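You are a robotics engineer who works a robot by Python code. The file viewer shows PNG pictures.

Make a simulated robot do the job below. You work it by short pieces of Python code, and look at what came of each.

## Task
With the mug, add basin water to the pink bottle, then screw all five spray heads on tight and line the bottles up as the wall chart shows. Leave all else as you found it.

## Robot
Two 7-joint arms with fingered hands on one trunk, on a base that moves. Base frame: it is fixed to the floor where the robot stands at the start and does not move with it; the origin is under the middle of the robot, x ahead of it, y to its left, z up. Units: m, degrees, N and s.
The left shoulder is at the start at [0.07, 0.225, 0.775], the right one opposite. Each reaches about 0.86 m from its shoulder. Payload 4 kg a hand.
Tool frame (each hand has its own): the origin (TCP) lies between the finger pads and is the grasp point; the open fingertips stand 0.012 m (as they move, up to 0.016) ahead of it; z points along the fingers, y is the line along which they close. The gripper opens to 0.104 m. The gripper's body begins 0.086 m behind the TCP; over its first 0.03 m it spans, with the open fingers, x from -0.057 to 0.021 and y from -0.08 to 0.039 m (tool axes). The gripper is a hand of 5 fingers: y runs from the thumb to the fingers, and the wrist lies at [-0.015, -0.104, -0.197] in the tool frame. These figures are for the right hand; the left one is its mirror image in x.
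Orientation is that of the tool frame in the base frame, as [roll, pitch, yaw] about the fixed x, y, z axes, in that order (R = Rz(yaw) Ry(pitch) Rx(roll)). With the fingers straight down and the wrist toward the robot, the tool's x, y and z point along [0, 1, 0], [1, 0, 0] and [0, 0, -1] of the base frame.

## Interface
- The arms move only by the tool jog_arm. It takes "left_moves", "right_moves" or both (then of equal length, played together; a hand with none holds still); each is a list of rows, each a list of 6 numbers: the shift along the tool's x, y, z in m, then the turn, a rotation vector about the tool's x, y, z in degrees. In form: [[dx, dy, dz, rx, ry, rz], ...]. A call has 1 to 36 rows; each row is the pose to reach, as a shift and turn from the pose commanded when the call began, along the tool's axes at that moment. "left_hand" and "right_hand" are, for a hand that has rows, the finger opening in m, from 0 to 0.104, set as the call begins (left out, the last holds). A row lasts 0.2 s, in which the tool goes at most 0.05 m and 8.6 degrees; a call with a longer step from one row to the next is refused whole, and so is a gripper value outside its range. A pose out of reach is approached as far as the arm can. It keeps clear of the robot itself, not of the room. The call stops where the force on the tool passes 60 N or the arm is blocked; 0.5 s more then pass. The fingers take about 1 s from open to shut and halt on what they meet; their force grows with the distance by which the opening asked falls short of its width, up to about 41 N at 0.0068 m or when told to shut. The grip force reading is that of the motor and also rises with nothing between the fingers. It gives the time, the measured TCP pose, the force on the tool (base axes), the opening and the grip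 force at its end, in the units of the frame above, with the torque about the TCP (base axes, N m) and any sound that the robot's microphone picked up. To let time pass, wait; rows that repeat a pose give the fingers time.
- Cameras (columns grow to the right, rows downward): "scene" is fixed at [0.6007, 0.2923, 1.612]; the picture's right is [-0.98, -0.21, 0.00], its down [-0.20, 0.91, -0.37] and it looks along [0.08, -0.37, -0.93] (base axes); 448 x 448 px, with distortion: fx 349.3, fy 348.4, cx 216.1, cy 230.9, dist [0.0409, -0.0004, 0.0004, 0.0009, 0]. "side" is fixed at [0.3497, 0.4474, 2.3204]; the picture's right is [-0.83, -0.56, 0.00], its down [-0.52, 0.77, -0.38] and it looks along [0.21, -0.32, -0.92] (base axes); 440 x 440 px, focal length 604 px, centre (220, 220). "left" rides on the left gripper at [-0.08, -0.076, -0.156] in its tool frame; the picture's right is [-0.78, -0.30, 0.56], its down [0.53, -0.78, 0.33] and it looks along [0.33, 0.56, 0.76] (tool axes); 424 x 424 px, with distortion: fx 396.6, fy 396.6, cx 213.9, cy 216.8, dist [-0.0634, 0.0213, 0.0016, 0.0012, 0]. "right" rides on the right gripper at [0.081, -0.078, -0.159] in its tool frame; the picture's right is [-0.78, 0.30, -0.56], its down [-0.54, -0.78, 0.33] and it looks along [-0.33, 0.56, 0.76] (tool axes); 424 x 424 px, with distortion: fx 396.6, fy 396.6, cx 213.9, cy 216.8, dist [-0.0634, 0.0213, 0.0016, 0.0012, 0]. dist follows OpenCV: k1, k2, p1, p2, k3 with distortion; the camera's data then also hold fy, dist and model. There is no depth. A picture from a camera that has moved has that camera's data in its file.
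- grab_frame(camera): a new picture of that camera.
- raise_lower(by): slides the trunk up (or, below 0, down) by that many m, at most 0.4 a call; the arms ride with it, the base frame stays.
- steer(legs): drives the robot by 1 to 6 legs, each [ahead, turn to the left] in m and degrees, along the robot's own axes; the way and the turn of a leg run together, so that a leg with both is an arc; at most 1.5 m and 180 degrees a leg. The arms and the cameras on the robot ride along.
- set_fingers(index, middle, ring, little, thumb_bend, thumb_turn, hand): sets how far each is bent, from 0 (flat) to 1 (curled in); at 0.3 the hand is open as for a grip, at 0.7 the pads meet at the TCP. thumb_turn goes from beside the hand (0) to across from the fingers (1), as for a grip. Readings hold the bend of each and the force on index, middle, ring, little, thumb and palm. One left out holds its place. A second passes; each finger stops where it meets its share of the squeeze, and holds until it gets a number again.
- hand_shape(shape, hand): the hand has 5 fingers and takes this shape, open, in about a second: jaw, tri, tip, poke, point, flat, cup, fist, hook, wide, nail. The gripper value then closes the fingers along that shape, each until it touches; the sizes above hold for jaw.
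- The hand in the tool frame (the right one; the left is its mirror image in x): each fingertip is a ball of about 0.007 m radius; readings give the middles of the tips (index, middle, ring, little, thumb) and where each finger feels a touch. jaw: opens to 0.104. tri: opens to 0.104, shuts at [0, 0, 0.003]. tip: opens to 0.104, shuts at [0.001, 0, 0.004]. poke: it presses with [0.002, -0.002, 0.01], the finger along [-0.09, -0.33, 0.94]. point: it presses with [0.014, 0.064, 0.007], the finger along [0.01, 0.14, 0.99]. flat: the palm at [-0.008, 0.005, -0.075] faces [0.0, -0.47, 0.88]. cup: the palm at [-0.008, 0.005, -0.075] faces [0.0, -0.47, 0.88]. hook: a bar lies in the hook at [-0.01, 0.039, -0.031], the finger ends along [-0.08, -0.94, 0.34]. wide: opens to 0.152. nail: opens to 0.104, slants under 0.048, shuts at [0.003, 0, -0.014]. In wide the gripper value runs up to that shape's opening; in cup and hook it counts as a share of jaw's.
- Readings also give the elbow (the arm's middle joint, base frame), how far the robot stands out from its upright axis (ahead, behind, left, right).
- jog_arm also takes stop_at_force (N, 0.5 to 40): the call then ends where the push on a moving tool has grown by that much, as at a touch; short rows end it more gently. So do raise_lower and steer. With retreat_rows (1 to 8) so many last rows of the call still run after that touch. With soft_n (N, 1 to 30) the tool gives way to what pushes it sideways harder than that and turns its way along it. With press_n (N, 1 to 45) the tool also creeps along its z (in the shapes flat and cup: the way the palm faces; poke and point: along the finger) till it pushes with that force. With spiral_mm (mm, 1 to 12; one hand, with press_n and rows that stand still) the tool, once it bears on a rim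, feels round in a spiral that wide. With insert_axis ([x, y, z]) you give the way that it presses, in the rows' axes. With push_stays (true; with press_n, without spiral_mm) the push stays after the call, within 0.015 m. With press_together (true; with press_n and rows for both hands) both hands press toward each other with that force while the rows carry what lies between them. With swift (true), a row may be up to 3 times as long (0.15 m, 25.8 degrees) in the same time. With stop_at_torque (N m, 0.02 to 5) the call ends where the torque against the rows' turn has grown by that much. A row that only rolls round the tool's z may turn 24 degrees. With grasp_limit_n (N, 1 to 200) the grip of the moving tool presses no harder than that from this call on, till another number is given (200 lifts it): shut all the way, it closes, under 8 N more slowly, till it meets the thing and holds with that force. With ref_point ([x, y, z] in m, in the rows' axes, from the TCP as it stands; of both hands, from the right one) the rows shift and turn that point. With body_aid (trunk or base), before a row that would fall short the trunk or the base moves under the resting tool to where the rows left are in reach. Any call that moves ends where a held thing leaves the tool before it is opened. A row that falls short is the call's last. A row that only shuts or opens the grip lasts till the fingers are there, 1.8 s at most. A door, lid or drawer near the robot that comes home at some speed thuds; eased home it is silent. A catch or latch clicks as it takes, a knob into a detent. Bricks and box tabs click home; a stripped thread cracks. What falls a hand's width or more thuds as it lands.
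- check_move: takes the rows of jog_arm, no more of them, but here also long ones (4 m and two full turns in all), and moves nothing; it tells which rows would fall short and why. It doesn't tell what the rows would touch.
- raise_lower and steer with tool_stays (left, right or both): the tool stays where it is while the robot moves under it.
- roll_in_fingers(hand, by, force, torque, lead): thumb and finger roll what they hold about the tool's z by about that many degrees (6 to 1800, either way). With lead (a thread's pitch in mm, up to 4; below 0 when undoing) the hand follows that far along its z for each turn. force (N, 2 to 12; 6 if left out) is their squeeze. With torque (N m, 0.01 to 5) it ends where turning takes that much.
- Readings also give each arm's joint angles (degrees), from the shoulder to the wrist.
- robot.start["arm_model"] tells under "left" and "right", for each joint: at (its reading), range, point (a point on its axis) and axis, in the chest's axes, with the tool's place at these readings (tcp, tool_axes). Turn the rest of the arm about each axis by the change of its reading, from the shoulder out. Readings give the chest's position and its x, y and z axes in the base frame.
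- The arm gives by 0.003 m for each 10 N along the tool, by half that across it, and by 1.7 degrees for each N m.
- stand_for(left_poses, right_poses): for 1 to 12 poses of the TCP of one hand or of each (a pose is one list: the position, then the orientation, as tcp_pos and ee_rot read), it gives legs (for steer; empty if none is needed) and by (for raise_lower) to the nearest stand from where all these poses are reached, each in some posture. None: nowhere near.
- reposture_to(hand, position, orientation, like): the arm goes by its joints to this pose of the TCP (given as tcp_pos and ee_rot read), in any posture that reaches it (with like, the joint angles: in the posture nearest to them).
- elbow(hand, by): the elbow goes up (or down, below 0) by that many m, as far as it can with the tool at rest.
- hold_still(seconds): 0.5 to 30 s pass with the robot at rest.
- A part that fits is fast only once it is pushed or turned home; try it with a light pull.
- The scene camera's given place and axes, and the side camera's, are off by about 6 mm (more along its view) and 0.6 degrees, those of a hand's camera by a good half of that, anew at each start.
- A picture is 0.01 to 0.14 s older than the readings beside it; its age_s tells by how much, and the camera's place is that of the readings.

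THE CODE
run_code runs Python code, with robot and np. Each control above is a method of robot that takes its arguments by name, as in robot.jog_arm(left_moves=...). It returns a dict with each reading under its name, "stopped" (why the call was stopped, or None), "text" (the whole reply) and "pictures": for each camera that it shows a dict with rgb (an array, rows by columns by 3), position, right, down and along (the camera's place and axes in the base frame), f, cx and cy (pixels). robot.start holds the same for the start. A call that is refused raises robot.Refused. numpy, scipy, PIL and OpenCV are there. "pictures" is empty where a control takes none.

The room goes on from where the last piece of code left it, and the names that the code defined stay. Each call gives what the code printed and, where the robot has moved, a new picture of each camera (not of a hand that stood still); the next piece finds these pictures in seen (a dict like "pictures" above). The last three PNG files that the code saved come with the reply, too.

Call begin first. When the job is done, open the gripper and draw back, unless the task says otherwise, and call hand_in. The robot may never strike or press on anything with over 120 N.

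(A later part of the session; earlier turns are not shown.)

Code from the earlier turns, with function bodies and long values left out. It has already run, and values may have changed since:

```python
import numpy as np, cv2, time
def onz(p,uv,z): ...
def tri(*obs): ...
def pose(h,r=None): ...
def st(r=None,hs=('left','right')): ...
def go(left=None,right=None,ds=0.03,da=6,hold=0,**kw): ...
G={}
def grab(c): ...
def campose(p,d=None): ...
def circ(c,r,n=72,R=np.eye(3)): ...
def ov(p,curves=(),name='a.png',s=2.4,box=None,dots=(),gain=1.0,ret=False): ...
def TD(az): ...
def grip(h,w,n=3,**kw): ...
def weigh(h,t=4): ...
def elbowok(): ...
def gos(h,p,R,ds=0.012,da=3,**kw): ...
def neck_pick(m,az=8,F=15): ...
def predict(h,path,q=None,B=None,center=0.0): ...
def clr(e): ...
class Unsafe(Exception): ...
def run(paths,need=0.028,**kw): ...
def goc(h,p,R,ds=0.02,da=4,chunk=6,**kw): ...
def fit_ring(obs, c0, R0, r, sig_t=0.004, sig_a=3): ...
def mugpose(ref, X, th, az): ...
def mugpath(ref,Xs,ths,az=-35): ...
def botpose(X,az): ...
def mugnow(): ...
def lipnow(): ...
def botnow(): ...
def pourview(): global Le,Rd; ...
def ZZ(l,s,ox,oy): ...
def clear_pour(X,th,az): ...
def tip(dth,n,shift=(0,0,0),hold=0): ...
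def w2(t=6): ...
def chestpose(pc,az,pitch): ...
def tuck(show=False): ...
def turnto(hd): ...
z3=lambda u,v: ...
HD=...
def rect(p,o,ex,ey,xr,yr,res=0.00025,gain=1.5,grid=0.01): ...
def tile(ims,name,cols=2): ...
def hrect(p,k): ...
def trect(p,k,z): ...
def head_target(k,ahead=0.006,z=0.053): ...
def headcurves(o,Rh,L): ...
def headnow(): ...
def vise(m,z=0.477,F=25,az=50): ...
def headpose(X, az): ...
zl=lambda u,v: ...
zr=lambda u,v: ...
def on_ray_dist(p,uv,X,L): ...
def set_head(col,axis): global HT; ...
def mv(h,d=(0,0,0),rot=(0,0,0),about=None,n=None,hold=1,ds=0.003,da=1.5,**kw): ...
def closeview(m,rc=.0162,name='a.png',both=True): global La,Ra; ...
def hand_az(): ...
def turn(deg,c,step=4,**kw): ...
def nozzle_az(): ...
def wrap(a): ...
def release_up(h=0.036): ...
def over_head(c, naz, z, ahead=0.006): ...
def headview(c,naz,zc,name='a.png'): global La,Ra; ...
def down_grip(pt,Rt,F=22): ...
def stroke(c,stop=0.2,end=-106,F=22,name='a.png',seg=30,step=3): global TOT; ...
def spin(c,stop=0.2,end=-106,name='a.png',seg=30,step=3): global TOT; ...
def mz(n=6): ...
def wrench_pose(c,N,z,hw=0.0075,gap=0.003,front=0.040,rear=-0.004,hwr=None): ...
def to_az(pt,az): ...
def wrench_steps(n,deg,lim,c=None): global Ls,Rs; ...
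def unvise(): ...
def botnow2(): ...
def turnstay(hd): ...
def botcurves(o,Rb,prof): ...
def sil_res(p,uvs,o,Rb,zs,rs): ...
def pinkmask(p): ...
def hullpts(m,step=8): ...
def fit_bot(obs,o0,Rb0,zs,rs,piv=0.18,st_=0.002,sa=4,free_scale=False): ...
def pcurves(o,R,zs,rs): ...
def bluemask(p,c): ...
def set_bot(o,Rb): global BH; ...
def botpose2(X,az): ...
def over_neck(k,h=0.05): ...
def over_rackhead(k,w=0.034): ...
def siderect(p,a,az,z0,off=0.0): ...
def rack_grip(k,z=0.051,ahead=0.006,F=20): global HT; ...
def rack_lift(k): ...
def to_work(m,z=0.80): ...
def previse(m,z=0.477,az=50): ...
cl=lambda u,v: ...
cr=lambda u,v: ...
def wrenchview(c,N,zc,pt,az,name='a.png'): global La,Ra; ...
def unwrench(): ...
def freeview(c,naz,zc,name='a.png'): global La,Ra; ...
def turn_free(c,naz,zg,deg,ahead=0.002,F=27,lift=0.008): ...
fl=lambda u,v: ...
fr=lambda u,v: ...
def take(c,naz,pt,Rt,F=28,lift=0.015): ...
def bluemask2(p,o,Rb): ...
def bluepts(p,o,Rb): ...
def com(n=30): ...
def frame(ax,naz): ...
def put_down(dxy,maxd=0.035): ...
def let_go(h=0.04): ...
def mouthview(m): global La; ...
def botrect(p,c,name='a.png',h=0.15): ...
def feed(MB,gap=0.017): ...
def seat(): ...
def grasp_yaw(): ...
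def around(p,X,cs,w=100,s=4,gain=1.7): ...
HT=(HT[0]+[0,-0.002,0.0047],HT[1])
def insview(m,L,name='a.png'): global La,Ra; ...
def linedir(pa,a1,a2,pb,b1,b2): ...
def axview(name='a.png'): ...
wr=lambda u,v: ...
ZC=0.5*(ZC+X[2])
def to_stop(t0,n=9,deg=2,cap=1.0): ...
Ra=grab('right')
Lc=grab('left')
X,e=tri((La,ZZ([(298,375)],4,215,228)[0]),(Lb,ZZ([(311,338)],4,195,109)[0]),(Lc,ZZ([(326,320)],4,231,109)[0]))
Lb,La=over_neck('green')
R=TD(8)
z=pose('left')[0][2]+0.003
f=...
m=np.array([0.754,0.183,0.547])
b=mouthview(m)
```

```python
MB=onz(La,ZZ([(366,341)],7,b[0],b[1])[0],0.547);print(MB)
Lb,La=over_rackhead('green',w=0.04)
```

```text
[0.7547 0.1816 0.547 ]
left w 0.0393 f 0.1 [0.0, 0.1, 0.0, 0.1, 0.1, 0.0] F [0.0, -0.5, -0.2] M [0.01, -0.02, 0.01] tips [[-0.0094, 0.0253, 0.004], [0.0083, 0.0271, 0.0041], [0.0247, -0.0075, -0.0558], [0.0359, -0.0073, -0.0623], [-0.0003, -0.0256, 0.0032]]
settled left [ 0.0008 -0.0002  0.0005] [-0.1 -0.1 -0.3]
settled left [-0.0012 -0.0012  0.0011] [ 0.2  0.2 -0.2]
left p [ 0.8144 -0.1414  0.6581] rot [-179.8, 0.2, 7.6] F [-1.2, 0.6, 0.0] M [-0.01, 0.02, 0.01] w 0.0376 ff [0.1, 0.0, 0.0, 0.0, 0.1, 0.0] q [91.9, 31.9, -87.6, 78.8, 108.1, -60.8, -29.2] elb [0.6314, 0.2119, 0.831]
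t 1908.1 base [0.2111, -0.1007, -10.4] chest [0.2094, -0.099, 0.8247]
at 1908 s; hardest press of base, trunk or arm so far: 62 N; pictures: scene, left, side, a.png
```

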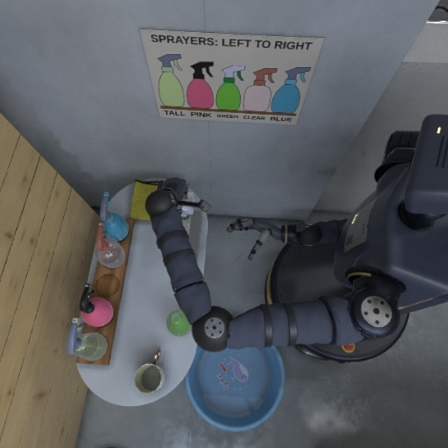

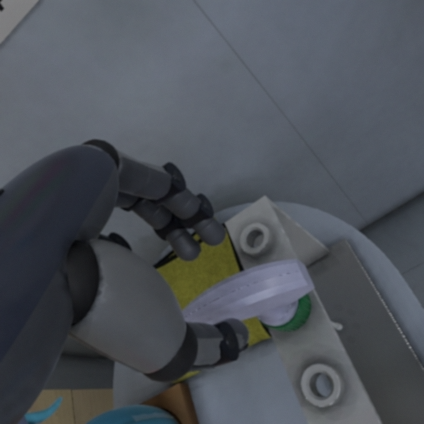

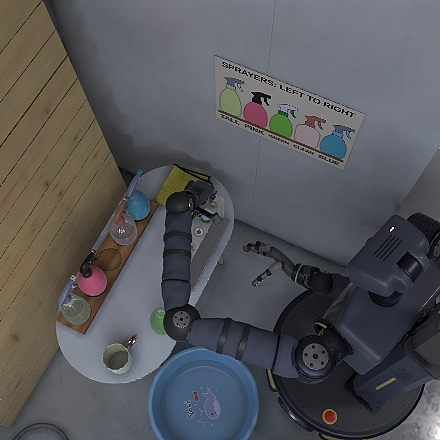

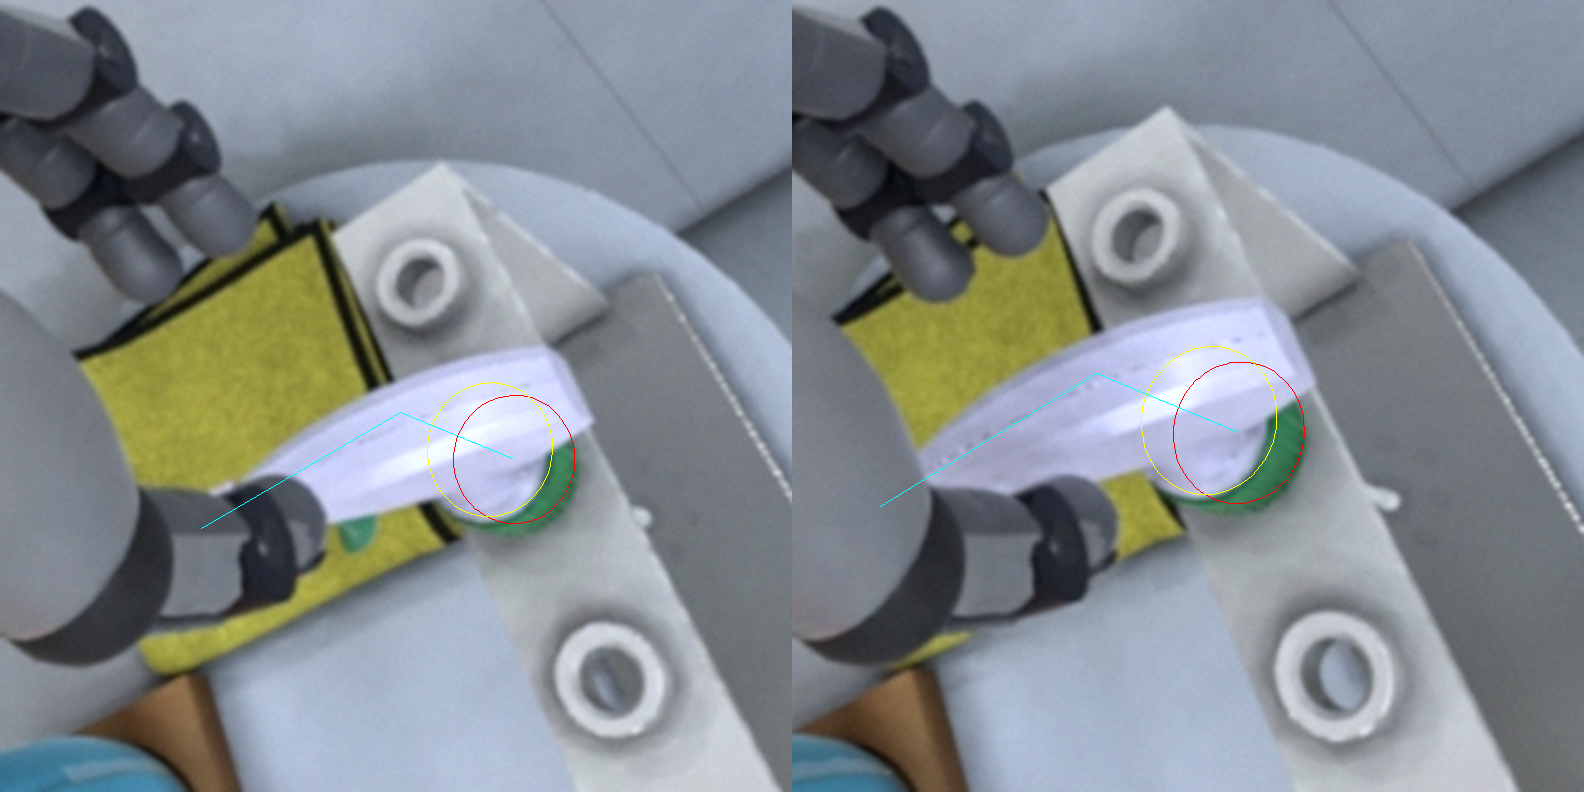

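```python
HD['green']['a']=HD['green']['a']+[0,0.001];HD['green']['L']=0.117
rack_grip('green',z=0.053,ahead=0.004,F=22)
HT=(HT[0]+[0,-0.002,0.0047],HT[1])
rack_lift('green')
r=mv('left',[0,0,0.022],ds=0.006,stop_at_force=2.5)
La=grab('left');ov(La,headcurves(*headnow(),0.117),'a.png',gain=1.6,s=3.5,box=(140,160,404,424))
```

```text
settled left [ 0.0009 -0.     -0.0007] [ 0.1  0.3 -0.2]
left w 0.0134 f 22.1 [11.0, 10.4, 0.0, 0.0, 21.2, 0.0] F [-0.6, -0.3, 0.0] M [-0.02, -0.03, 0.0] tips [[-0.0097, 0.0146, 0.0034], [0.0096, 0.0152, 0.0039], [0.025, -0.0063, -0.0622], [0.0365, -0.0085, -0.0675], [-0.0002, -0.0123, 0.003]]
ymid 0.0013 naz 7.0762515469856755 [-0.0037  0.0013  0.0503]
left mean F [-0.16, -0.02, -0.31] M [0.0, -0.01, -0.02] ff [11.1, 10.5, 0.1, 0.1, 21.4, 0.0]
left p [ 0.8136 -0.1382  0.7713] rot [-179.9, 0.3, 7.7] F [-0.2, -0.3, -0.6] M [0.0, -0.01, -0.02] w 0.0134 ff [11.1, 10.5, 0.1, 0.1, 21.4, 0.0] q [101.8, 29.5, -83.6, 73.2, 113.4, -71.8, -27.5] elb [0.6284, 0.198, 0.8852]
t 1922.0 base [0.2111, -0.1007, -10.4] chest [0.2087, -0.0999, 0.8247]
[[-0.0097, 0.0146, 0.0034], [0.0094, 0.0159, 0.0026], [0.0245, -0.0039, -0.0651], [0.0373, -0.0049, -0.0698], [-0.0002, -0.0123, 0.003]]
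at 1923 s; hardest press of base, trunk or arm so far: 62 N; pictures: scene, left, side, a.png
```

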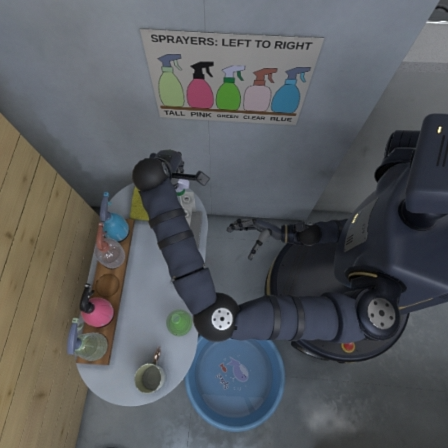

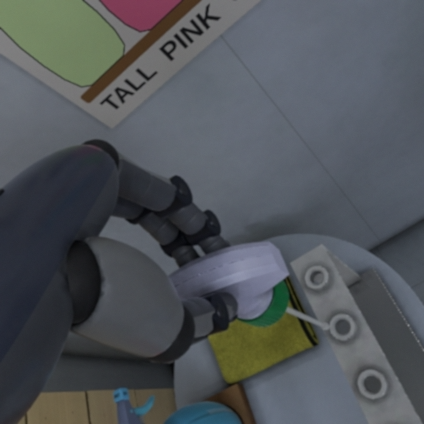

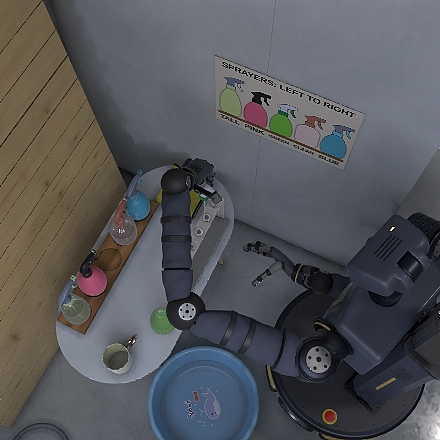

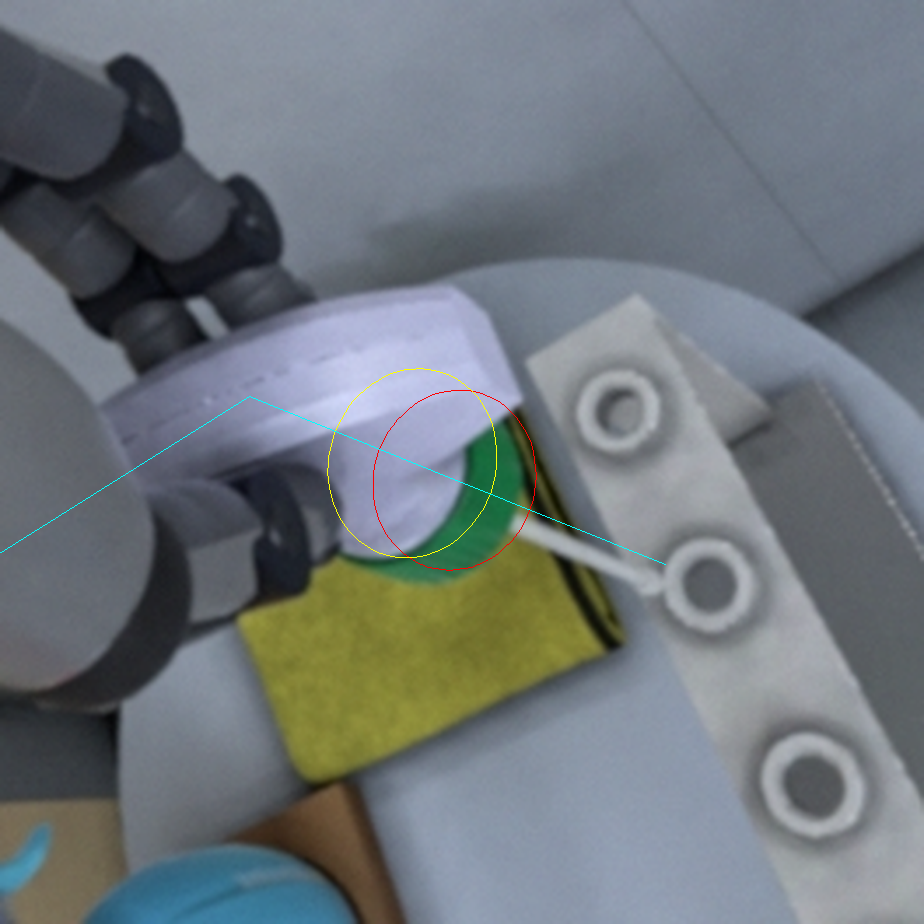

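```python
print(MB, HT if 'HT' in globals() else None)
print(pose('left'))
```

```text
[0.7547 0.1816 0.547 ] (array([-0.0037, -0.0007,  0.055 ]), array([[ 0.9999,  0.0109, -0.0052],
       [ 0.0109, -0.9999, -0.0017],
       [-0.0053,  0.0017, -1.    ]]))
(array([ 0.8133, -0.1388,  0.7919]), array([[ 0.9912,  0.1322, -0.0074],
       [ 0.1323, -0.9912,  0.0025],
       [-0.007 , -0.0035, -1.    ]]))
at 1923 s; hardest press of base, trunk or arm so far: 62 N; pictures: none, as the robot has not moved
```

```python
to_work(MB)
previse(MB)
botrect(grab('right'),MB)
ov(grab('right'),[circ(MB,.013),circ([MB[0],MB[1],0.412],.039)],name='b.png',gain=1.4,s=2)
```

```text
settled left [-0.0005  0.0007 -0.001 ] [ 0.5 -0.  -0.2]
base [0.2077, -0.0993, 15.3] clr 0.126 0.14
left p [0.7542 0.1821 0.7992] rot [180.0, -0.3, 100.1] F [0.8, 0.2, -1.0] M [0.01, -0.03, 0.0] w 0.0135 ff [10.4, 10.3, 0.1, 0.0, 20.8, 0.0] q [114.5, 36.0, -93.7, 94.2, 80.5, -77.4, 54.9] elb [0.413, 0.3756, 0.9404]
right p [0.6959 0.1229 0.484 ] rot [179.5, -78.0, 50.4] F [-0.3, 0.2, -0.2] M [0.03, 0.01, -0.02] w 0.0991 ff [0.0, 0.0, 0.0, 0.0, 0.0, 0.0] q [10.2, -1.4, -57.2, 88.3, -68.5, -62.1, 161.8] elb [0.3934, -0.2572, 0.5019]
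t 1938.0 base [0.2077, -0.0993, 15.3] chest [0.2087, -0.0997, 0.825]
at 1938 s; hardest press of base, trunk or arm so far: 62 N; pictures: scene, right, left, side, a.png, b.png
```

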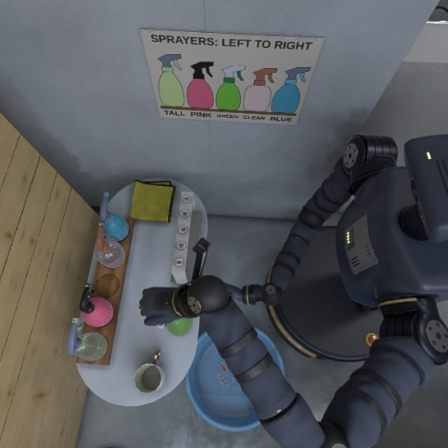

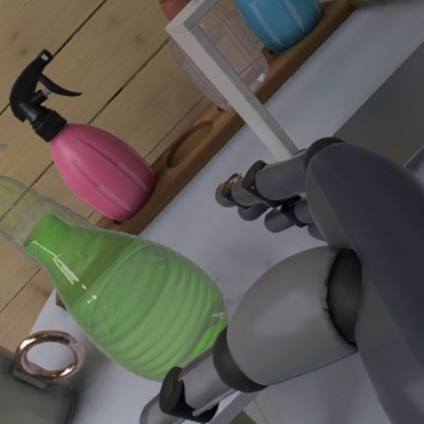

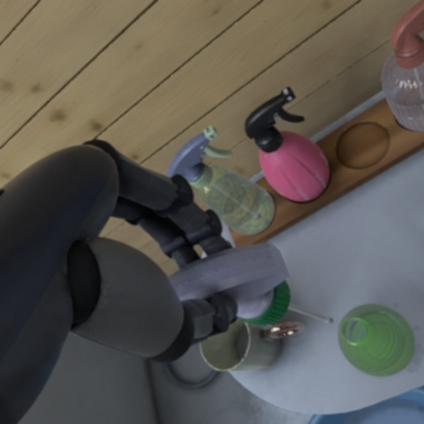

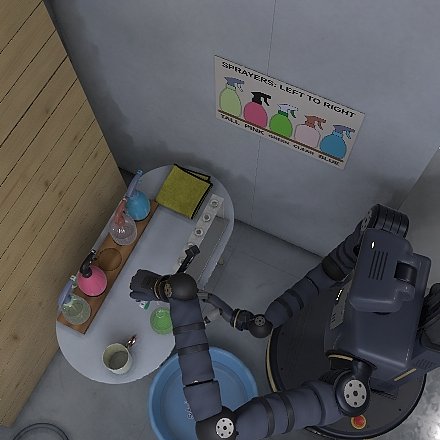

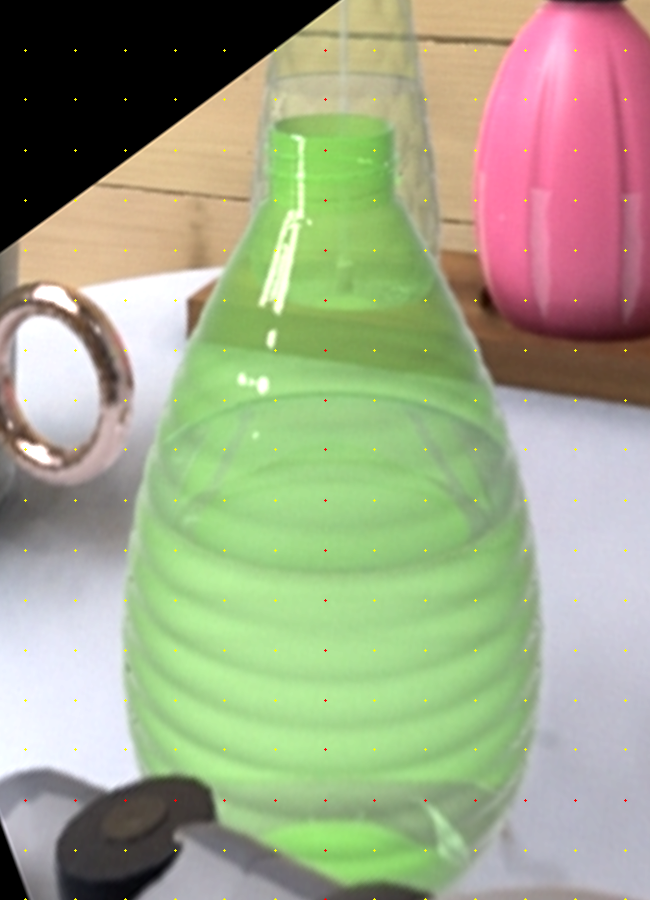

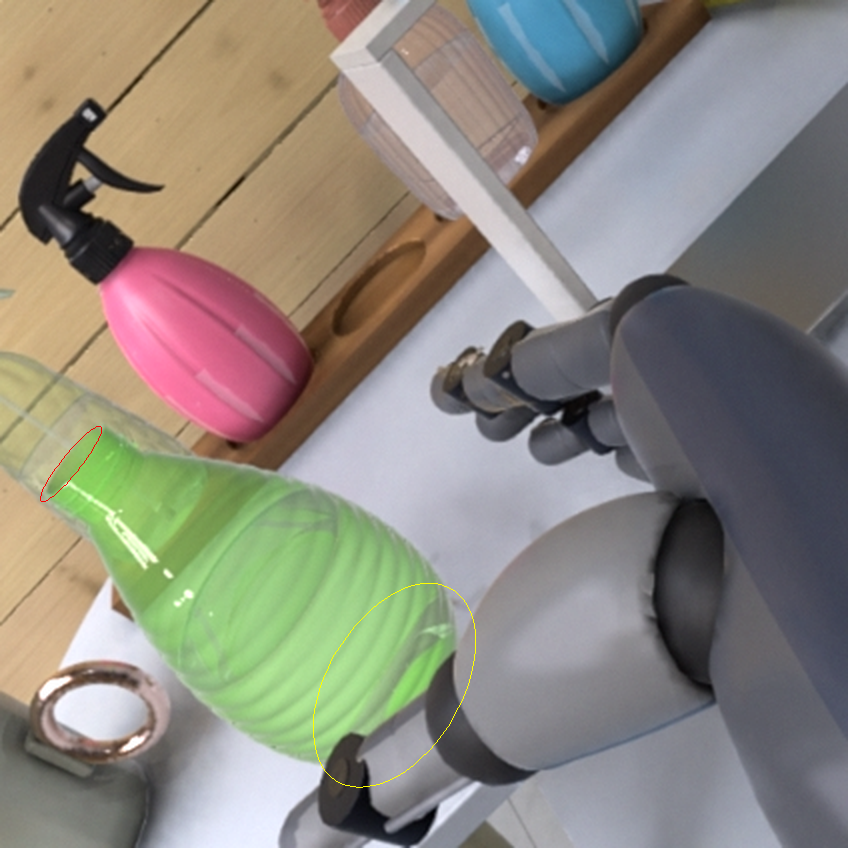

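```python
pR=grab('right');o=campose(pR)[0];v=np.r_[MB[:2]-o[:2],0];v/=np.linalg.norm(v);ex=np.cross(v,[0,0,1])
MB=MB+0.0016*ex;MB[2]=0.5465;print(MB)
vise(MB,z=0.470)
L=0.117
r=gos('left',*headpose(MB+[0,0,L+0.015],25),ds=0.01,stop_at_force=2);print(r['stopped'])
insview(MB,L)
```

```text
[0.7554 0.1802 0.5465]
!! off right [-0.0034 -0.0032 -0.0021] 0.0
right w 0.0871 f 25.2 [6.9, 8.3, 2.6, 0.0, 17.5, 0.0] F [0.2, -0.1, 0.8] M [-0.09, -0.09, -0.01] tips [[0.0064, 0.0449, 0.006], [-0.0111, 0.0471, 0.0035], [-0.0276, 0.0458, -0.0004], [-0.0423, 0.044, -0.0124], [-0.0005, -0.0408, 0.0047]]
right p [0.754  0.1793 0.4698] rot [179.4, -77.9, 50.5] F [0.2, -0.1, 0.8] M [-0.09, -0.09, -0.01] w 0.0871 ff [6.9, 8.3, 2.6, 0.0, 17.5, 0.0] q [25.7, -7.7, -62.8, 66.7, -62.1, -62.6, 172.3] elb [0.4637, -0.1984, 0.536]
t 1944.9 base [0.2077, -0.0993, 15.3] chest [0.2081, -0.0998, 0.8261]
None
at 1948 s; hardest press of base, trunk or arm so far: 62 N; pictures: scene, right, left, side, a.png
```

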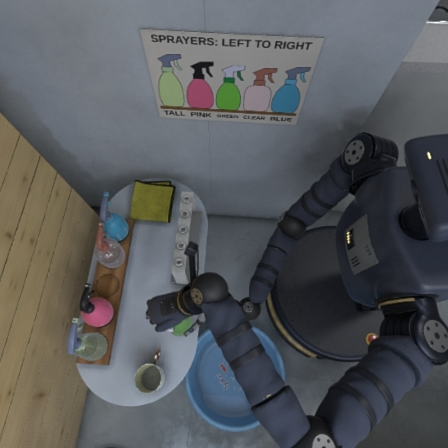

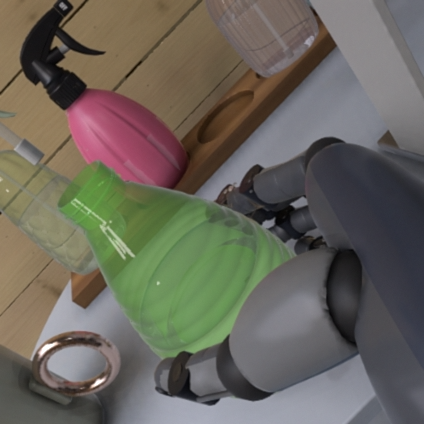

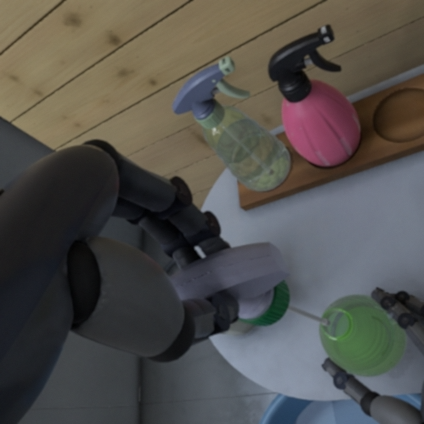

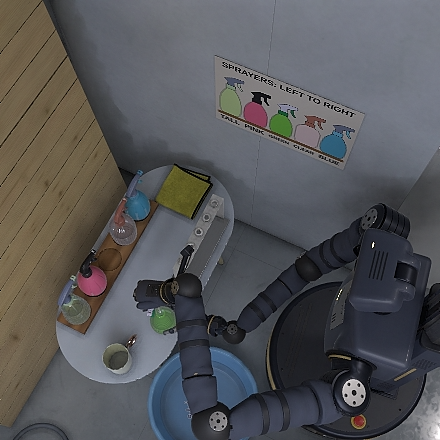

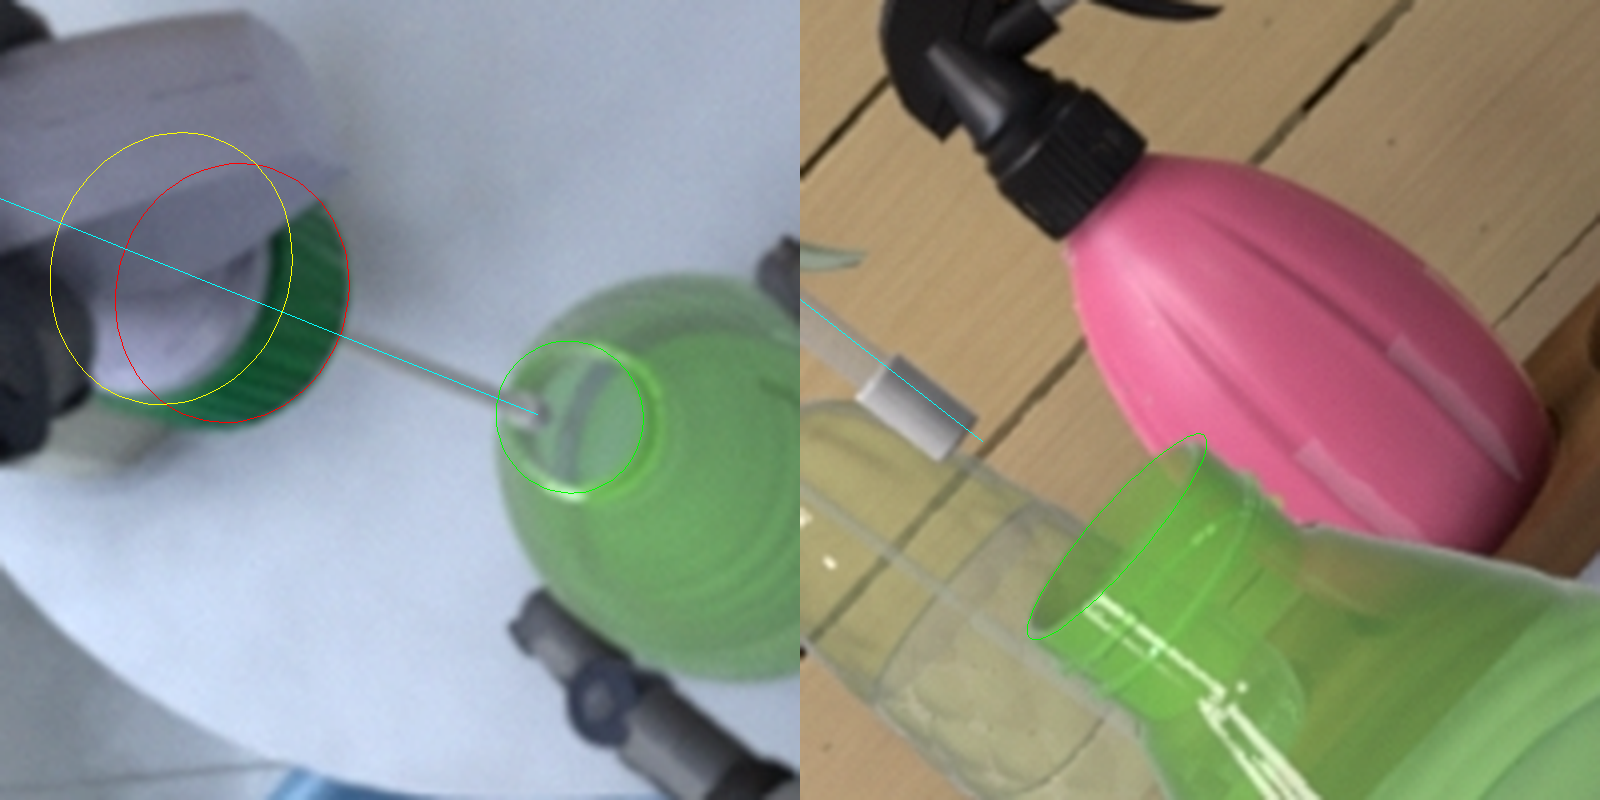

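```python
tipX,e1=tri((La,zl(531,416)),(Ra,zr(955,435)));mX,e2=tri((La,zl(571,419)),(Ra,zr(1118,537)))
print(tipX,e1,mX,e2,MB,headnow()[0])
col=on_ray_dist(La,zl(232,298),tipX,0.115);print(col,(col-tipX)/np.linalg.norm(col-tipX))
axview('b.png')
```

```text
[0.7533 0.1814 0.5639] [0.0003, 0.0003] [0.755  0.1799 0.5463] [0.0002, 0.0002] [0.7554 0.1802 0.5465] [0.754  0.1805 0.6787]
[0.753  0.1799 0.6789] [-0.0023 -0.0126  0.9999]
at 1948 s; hardest press of base, trunk or arm so far: 62 N; pictures: b.png
```

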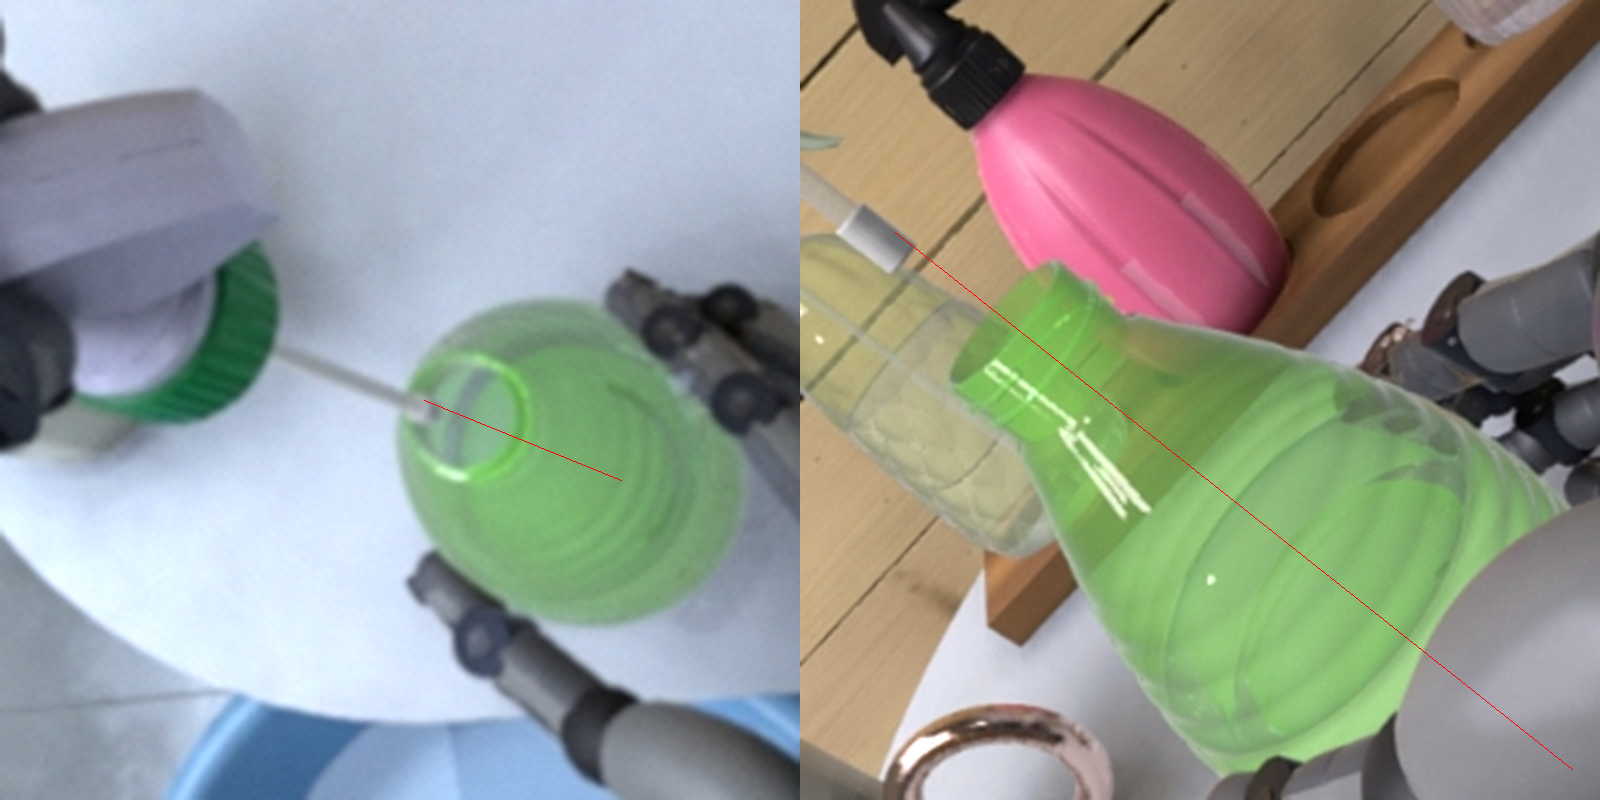

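```python
ax=(col-tipX)/np.linalg.norm(col-tipX);set_head(col,ax);MB=mX.copy();L=0.115
d=MB-tipX;r=mv('left',[d[0],d[1],0],ds=0.002,hold=1)
feed(MB)
```

```text
left p [0.7494 0.1809 0.617 ] rot [-179.3, 0.5, -170.2] F [0.0, 0.0, -0.5] M [0.03, 0.01, -0.02] w 0.0129 ff [9.7, 10.1, 0.1, 0.0, 19.8, 0.0] q [100.1, 12.1, -107.8, 73.4, 81.8, -107.0, 141.9] elb [0.514, 0.2709, 0.8751]
t 1959.5 base [0.2077, -0.0993, 15.3] chest [0.2087, -0.1, 0.8233]
[-0.0009 -0.0007  0.016 ]
at 1960 s; hardest press of base, trunk or arm so far: 62 N; pictures: scene, left, side, a.png
```

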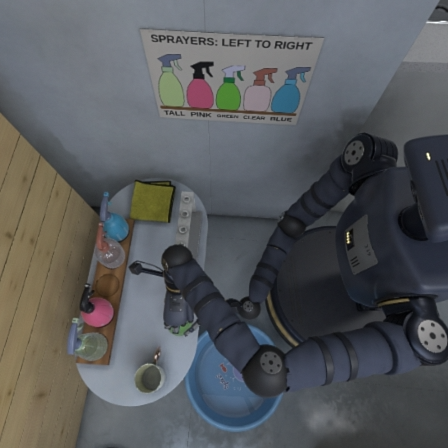

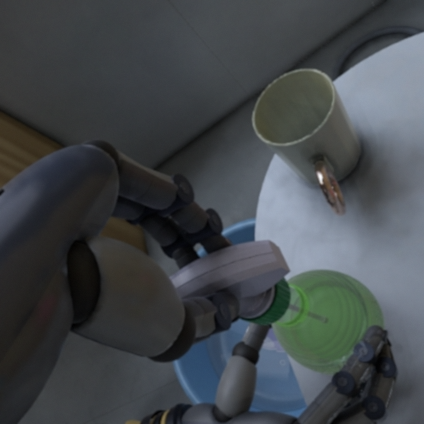

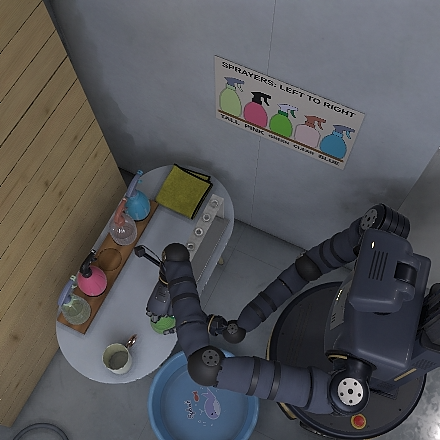

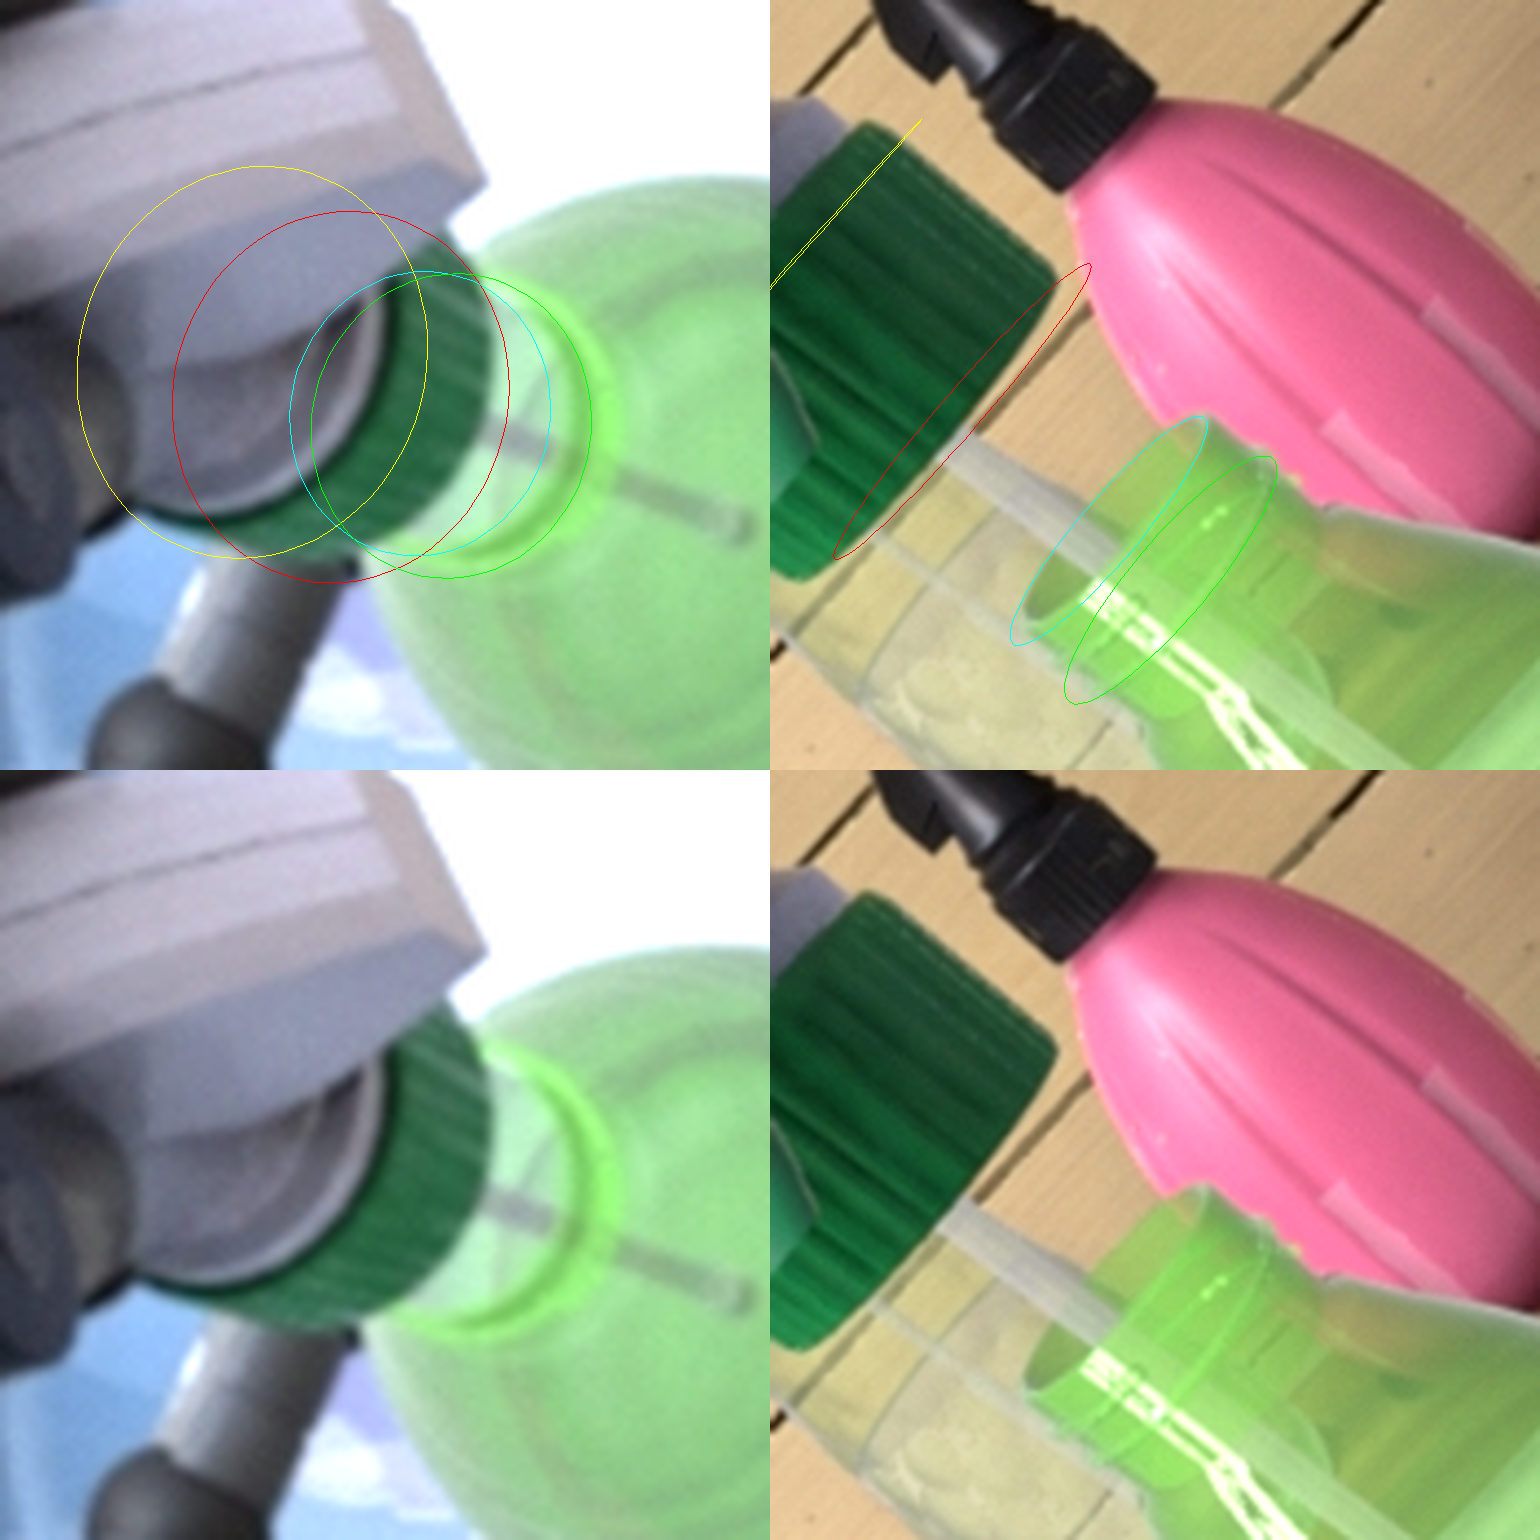

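```python
cX,e1=tri((La,cl(328,380)),(Ra,cr(934,431)));mX,e2=tri((La,cl(425,411)),(Ra,cr(1115,520)))
print(cX,e1,mX,e2,cX-mX,MB)
print(linedir(La,cl(490,428),cl(745,525),Ra,cr(960,448),cr(1380,760)))
print(headnow()[1][:,2])
axview('b.png')
```

```text
[0.7534 0.1813 0.5624] [0.0008, 0.0008] [0.7558 0.1795 0.5462] [0.0003, 0.0003] [-0.0024  0.0018  0.0162] [0.755  0.1799 0.5463]
(array([-0.0254,  0.0119,  0.9996]), np.float64(0.8495375405938292))
[0.0046 0.0039 1.    ]
at 1960 s; hardest press of base, trunk or arm so far: 62 N; pictures: b.png
```

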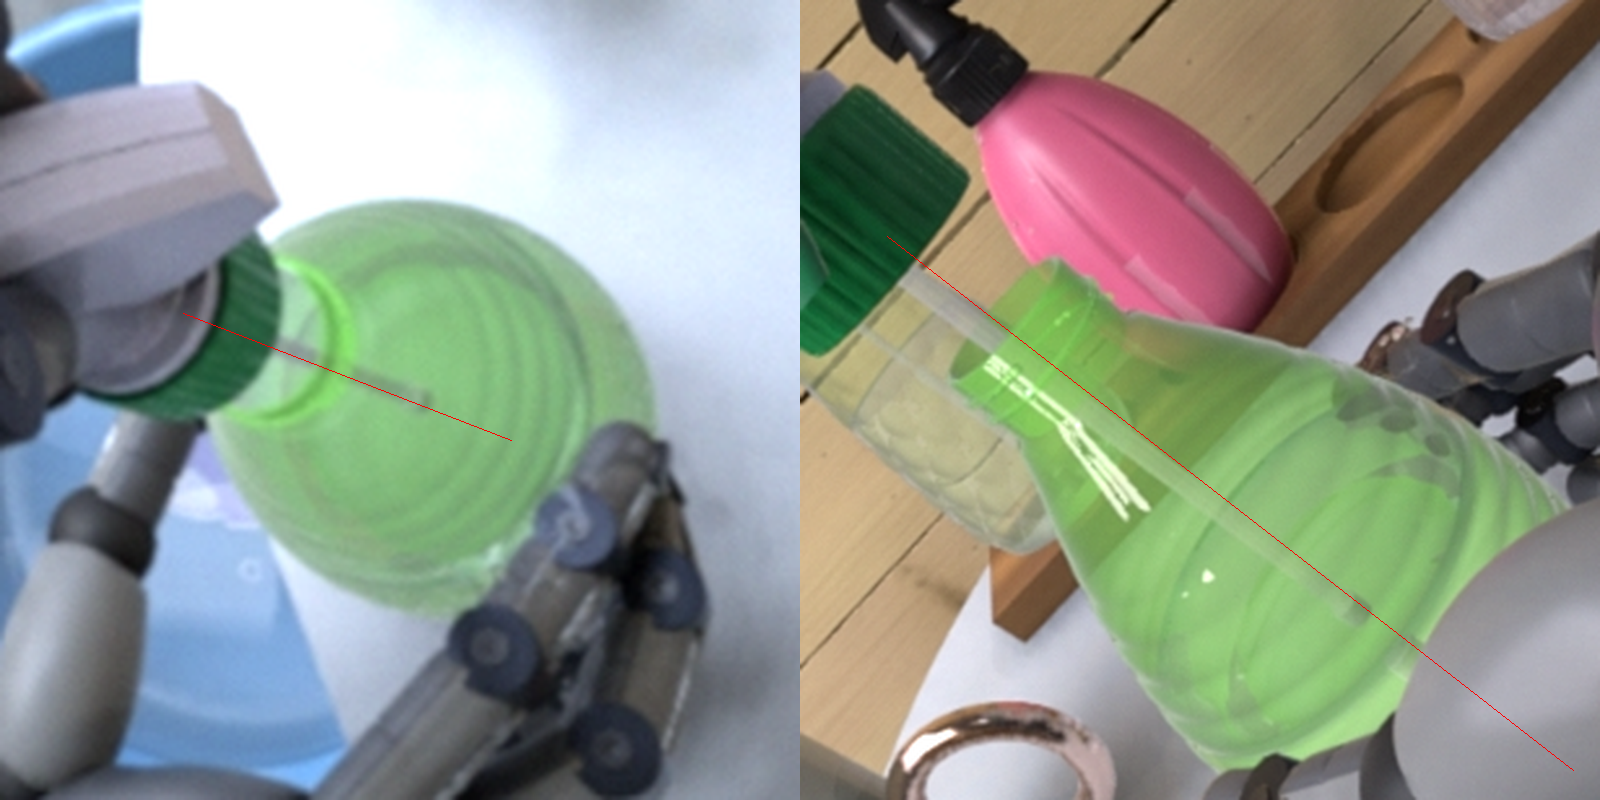

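```python
tipX,e=tri((La,ZZ([(425,401)],4,220,220)[0]),(Ra,ZZ([(1357-800,613)],2.6,0,60)[0]));print(tipX,e)
ax=(cX-tipX)/np.linalg.norm(cX-tipX);print(ax,np.linalg.norm(cX-tipX))
ax=(ax+np.array([-0.0254,0.0119,0.9996]))/2;ax/=np.linalg.norm(ax)
set_head(cX,ax);MB=(mX+MB)/2
rot=np.degrees(np.cross(ax,[0,0,1]));d=mX-cX;print(rot,d)
r=mv('left',[d[0],d[1],-0.005],rot,about=cX,ds=0.0015,da=0.5,hold=2,stop_at_force=1.5)
print(r['stopped'],headnow()[0]-MB,headnow()[1][:,2]);closeview(MB,rc=.0155)
```

```text
[0.7571 0.1809 0.4591] [0.0013, 0.0013]
[-0.0351  0.0039  0.9994] 0.10334503338776582
[ 0.4535  1.7347 -0.    ] [ 0.0024 -0.0018 -0.0162]
None [0.0003 0.0018 0.0119] [-0.0029 -0.0068  1.    ]
at 1961 s; hardest press of base, trunk or arm so far: 62 N; pictures: scene, left, side, a.png
```

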